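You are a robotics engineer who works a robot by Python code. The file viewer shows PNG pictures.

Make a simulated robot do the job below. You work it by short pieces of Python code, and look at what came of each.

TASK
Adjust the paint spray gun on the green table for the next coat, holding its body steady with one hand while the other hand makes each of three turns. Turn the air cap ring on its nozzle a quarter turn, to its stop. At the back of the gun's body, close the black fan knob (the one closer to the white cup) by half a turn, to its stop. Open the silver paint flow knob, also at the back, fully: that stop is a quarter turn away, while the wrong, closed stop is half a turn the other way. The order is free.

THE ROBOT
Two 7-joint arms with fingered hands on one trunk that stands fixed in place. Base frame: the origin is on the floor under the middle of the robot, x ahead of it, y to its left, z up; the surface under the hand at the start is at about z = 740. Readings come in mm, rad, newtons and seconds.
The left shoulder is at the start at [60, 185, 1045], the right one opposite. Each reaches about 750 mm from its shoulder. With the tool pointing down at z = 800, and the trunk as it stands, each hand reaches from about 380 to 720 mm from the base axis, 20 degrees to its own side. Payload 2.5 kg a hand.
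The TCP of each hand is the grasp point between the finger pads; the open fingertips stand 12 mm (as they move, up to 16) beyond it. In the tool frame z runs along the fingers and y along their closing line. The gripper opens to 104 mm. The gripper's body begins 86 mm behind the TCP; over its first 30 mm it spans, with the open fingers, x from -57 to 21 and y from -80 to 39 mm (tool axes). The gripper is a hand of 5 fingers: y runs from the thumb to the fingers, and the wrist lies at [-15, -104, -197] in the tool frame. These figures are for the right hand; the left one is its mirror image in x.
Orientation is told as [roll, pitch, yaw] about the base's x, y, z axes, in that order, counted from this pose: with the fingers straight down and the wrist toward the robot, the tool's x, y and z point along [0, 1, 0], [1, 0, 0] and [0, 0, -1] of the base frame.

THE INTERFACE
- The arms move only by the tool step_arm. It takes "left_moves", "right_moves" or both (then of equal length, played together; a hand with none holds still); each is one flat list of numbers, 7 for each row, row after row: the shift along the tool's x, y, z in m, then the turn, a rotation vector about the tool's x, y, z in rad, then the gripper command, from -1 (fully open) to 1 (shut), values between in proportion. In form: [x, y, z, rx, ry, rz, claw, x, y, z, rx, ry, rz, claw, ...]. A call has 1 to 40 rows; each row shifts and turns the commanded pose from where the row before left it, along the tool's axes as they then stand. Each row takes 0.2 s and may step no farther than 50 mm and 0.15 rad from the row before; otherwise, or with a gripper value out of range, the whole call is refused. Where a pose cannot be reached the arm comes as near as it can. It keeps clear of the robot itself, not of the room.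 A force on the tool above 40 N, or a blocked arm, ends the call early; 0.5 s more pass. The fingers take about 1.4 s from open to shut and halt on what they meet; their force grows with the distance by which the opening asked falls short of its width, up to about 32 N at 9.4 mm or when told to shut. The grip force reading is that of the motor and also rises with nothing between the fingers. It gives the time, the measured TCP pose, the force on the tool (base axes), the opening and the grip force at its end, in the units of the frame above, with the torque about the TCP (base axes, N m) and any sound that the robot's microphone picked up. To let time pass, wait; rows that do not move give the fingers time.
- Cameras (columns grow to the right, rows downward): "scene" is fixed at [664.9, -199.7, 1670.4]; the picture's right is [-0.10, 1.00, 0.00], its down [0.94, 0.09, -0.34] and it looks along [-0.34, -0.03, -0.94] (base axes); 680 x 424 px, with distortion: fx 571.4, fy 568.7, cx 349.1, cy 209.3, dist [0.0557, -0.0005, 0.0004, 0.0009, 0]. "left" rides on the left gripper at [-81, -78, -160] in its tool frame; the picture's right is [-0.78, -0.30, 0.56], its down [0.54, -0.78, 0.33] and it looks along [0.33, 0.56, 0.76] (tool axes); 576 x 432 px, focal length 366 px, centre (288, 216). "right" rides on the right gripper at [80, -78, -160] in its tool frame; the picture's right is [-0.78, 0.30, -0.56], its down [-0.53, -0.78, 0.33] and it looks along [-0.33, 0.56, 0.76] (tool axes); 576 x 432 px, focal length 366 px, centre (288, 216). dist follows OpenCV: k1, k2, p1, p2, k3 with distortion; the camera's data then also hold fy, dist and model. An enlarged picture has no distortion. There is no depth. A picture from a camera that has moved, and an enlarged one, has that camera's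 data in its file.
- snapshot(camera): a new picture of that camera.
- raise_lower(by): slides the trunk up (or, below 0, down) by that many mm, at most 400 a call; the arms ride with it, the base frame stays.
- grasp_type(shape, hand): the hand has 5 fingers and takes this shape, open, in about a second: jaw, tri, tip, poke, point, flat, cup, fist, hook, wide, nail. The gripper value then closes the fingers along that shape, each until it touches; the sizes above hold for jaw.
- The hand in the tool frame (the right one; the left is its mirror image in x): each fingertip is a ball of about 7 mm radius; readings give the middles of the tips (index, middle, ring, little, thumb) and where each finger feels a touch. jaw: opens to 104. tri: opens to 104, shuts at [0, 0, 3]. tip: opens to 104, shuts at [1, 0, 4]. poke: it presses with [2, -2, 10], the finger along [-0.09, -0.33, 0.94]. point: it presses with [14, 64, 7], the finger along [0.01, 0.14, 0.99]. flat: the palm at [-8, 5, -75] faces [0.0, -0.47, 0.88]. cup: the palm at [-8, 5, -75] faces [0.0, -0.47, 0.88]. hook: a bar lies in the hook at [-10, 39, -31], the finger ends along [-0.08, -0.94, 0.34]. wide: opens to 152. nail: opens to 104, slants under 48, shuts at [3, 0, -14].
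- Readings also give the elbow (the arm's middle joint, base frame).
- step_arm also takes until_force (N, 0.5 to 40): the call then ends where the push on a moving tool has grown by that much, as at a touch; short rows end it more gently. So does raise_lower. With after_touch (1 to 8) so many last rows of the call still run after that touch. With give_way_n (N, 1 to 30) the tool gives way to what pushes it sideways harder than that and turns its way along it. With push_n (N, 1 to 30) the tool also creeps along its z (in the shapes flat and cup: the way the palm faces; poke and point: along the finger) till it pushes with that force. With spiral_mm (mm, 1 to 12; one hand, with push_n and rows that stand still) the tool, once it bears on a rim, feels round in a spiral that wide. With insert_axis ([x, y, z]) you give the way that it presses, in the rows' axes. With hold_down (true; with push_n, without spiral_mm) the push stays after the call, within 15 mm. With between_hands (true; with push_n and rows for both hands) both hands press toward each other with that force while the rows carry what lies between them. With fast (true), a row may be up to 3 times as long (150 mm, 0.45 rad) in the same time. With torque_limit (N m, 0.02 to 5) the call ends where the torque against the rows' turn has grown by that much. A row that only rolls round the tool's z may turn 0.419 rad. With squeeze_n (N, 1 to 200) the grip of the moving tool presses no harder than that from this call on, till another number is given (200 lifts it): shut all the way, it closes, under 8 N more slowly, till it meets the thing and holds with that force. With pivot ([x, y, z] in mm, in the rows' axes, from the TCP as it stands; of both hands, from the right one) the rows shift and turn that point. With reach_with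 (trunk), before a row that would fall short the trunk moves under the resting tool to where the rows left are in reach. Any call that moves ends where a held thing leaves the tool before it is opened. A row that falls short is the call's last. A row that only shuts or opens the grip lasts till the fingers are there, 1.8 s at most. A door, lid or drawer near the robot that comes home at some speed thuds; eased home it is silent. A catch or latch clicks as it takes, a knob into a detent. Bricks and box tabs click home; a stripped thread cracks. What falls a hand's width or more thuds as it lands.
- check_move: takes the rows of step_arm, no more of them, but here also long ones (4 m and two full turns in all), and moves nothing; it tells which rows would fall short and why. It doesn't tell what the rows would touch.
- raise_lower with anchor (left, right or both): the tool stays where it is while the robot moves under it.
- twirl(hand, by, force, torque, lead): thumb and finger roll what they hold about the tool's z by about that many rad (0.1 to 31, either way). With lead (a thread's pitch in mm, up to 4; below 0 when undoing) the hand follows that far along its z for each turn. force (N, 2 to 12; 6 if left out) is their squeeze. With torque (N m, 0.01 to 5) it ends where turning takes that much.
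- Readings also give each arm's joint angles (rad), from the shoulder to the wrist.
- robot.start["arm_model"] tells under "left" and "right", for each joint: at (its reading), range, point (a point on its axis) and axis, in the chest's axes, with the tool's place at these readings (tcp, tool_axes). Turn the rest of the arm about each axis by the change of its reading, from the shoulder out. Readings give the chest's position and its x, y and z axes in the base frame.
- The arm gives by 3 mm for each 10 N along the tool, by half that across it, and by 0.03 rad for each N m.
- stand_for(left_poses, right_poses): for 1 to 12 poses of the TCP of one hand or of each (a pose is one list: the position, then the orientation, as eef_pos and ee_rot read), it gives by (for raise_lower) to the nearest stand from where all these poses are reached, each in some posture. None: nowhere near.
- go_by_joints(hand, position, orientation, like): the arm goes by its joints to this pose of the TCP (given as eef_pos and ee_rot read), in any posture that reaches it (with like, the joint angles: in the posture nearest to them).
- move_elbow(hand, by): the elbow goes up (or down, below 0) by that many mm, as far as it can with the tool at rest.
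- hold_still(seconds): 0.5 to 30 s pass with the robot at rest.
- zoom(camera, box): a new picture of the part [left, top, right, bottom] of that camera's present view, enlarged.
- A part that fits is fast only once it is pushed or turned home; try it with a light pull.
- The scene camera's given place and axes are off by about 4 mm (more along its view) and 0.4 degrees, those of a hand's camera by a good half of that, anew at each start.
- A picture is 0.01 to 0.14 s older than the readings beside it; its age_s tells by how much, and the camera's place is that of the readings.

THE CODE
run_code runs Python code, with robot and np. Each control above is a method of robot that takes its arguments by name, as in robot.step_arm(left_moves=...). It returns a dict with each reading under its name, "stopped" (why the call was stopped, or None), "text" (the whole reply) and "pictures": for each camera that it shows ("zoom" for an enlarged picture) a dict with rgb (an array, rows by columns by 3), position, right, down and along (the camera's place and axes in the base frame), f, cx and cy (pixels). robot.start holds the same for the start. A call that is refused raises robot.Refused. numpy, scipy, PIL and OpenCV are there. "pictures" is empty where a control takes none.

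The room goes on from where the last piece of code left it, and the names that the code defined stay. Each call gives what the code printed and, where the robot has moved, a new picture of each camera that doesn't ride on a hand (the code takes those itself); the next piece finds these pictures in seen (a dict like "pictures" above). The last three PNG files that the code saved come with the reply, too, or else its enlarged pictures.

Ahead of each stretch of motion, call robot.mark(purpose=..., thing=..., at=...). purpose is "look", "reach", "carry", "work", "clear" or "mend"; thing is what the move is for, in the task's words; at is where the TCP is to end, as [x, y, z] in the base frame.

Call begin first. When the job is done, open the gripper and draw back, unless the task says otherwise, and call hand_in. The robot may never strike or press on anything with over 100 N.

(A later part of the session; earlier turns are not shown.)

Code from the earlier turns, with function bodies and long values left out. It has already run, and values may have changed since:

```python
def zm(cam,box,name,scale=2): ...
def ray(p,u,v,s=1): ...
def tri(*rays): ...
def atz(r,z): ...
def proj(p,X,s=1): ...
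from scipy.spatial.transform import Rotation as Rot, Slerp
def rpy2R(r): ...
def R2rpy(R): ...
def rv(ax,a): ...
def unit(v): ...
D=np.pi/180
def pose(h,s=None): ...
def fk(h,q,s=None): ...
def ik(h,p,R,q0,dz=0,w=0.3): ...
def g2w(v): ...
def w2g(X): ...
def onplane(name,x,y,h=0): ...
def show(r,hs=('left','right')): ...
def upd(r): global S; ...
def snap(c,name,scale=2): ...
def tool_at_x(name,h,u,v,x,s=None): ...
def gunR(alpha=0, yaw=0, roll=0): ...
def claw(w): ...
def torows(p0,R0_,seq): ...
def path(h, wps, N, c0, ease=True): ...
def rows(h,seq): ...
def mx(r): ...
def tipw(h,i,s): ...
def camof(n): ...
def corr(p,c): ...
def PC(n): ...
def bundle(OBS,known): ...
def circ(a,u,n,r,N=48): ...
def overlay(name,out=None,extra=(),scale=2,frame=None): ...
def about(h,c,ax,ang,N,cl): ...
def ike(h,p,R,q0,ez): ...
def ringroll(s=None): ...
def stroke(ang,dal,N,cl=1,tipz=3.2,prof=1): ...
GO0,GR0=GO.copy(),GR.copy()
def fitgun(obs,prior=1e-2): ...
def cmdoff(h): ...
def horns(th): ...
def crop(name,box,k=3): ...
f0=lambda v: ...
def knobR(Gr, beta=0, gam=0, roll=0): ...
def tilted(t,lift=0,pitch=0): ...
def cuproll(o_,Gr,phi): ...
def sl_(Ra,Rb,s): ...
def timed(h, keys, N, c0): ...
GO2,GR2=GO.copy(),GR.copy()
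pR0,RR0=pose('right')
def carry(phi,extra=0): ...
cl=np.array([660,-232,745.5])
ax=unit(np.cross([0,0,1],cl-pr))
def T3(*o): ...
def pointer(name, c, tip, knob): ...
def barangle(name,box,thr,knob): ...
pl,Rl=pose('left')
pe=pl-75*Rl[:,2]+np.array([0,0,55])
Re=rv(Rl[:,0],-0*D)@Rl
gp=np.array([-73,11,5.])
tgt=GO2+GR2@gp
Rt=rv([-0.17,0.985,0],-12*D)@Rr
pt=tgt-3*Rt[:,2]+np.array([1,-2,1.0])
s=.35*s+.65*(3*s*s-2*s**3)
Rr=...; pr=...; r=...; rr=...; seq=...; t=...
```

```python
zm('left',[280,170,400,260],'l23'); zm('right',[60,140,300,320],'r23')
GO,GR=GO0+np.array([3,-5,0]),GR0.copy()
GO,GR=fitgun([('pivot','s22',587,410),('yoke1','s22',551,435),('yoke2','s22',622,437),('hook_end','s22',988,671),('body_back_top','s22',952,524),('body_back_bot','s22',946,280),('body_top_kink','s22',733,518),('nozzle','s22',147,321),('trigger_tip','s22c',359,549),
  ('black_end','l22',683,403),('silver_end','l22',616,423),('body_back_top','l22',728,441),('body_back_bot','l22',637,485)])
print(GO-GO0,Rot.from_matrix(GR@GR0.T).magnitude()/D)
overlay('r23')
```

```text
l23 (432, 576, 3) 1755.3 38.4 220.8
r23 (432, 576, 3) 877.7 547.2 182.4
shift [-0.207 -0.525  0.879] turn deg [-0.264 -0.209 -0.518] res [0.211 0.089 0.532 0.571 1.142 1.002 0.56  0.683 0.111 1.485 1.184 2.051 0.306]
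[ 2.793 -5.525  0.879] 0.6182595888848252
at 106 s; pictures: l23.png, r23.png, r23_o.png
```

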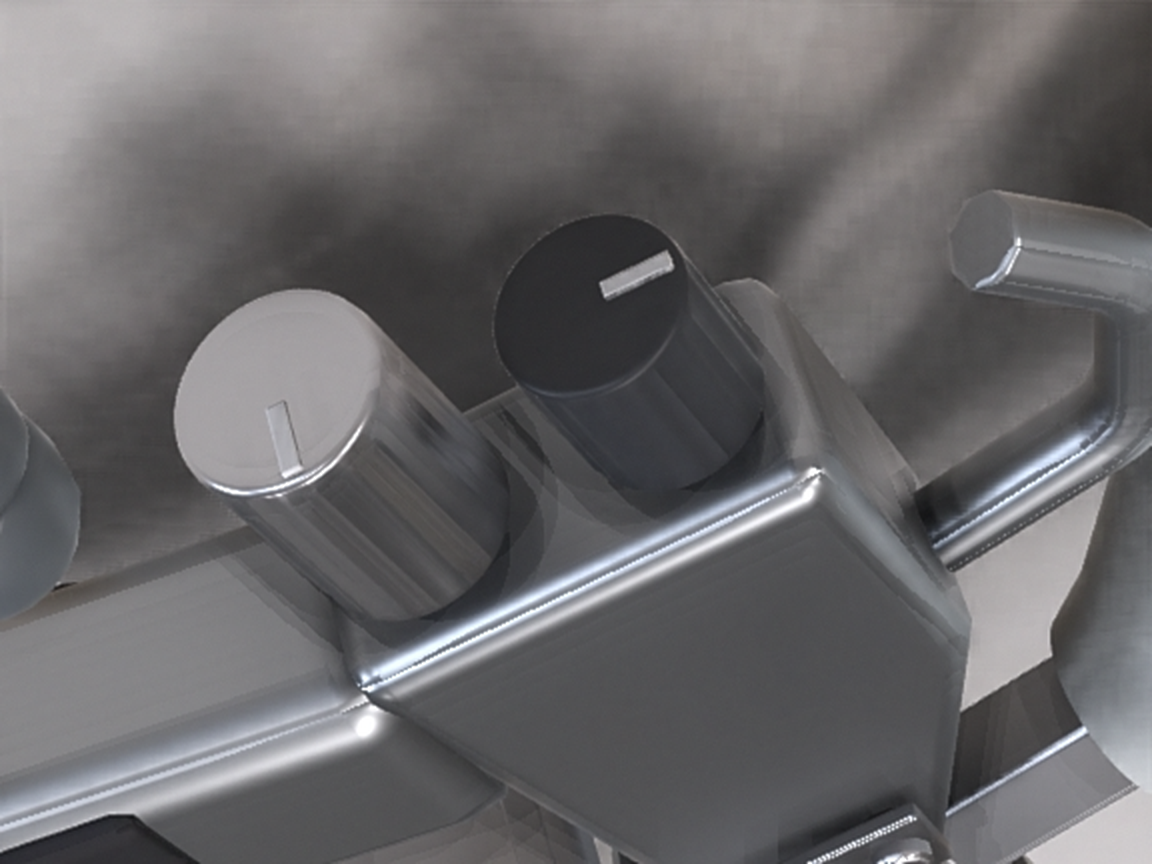

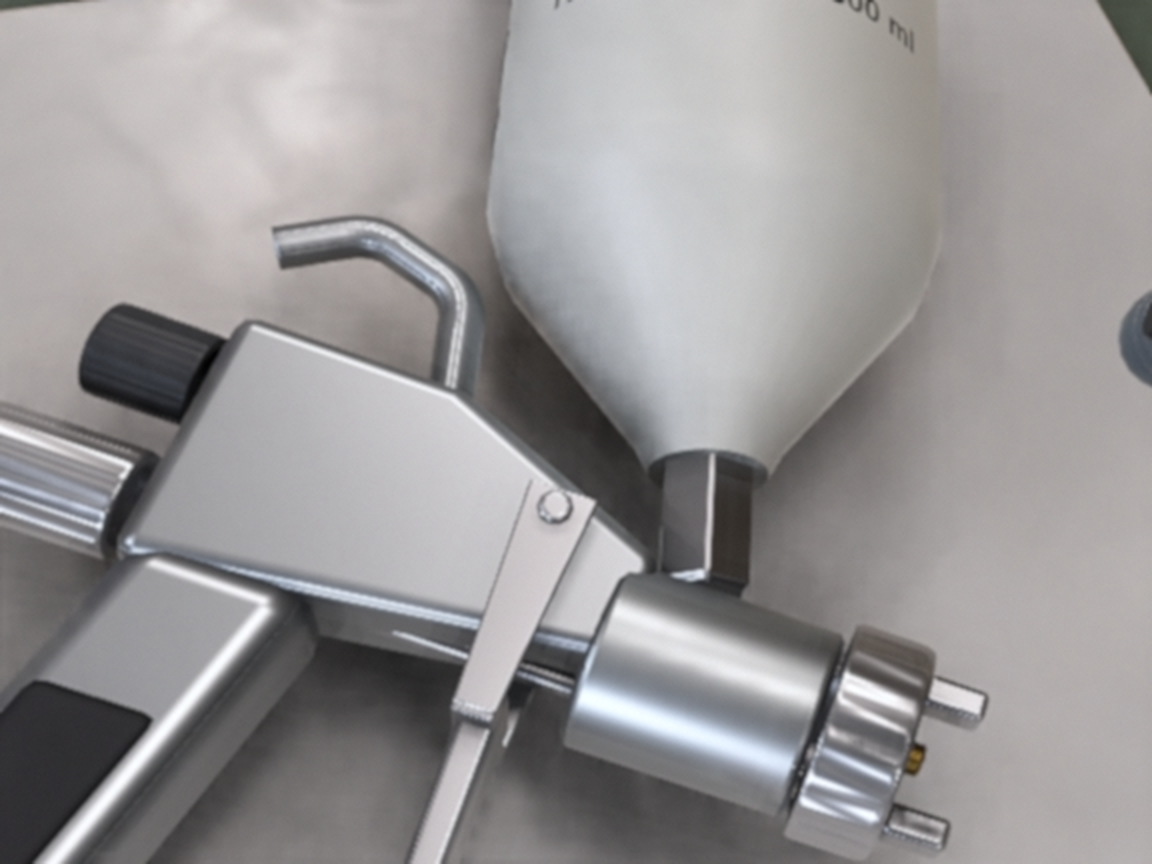

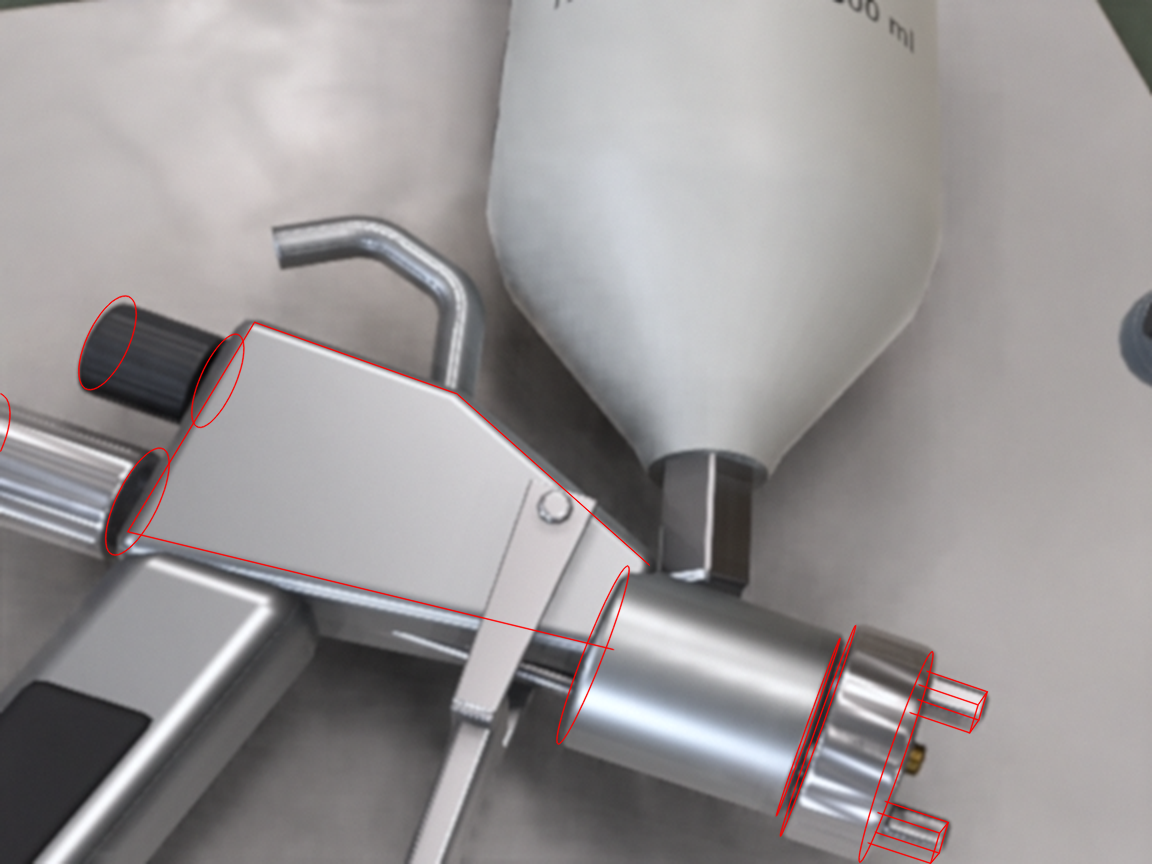

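Request:
hand_in()

```text
Handed in.
```

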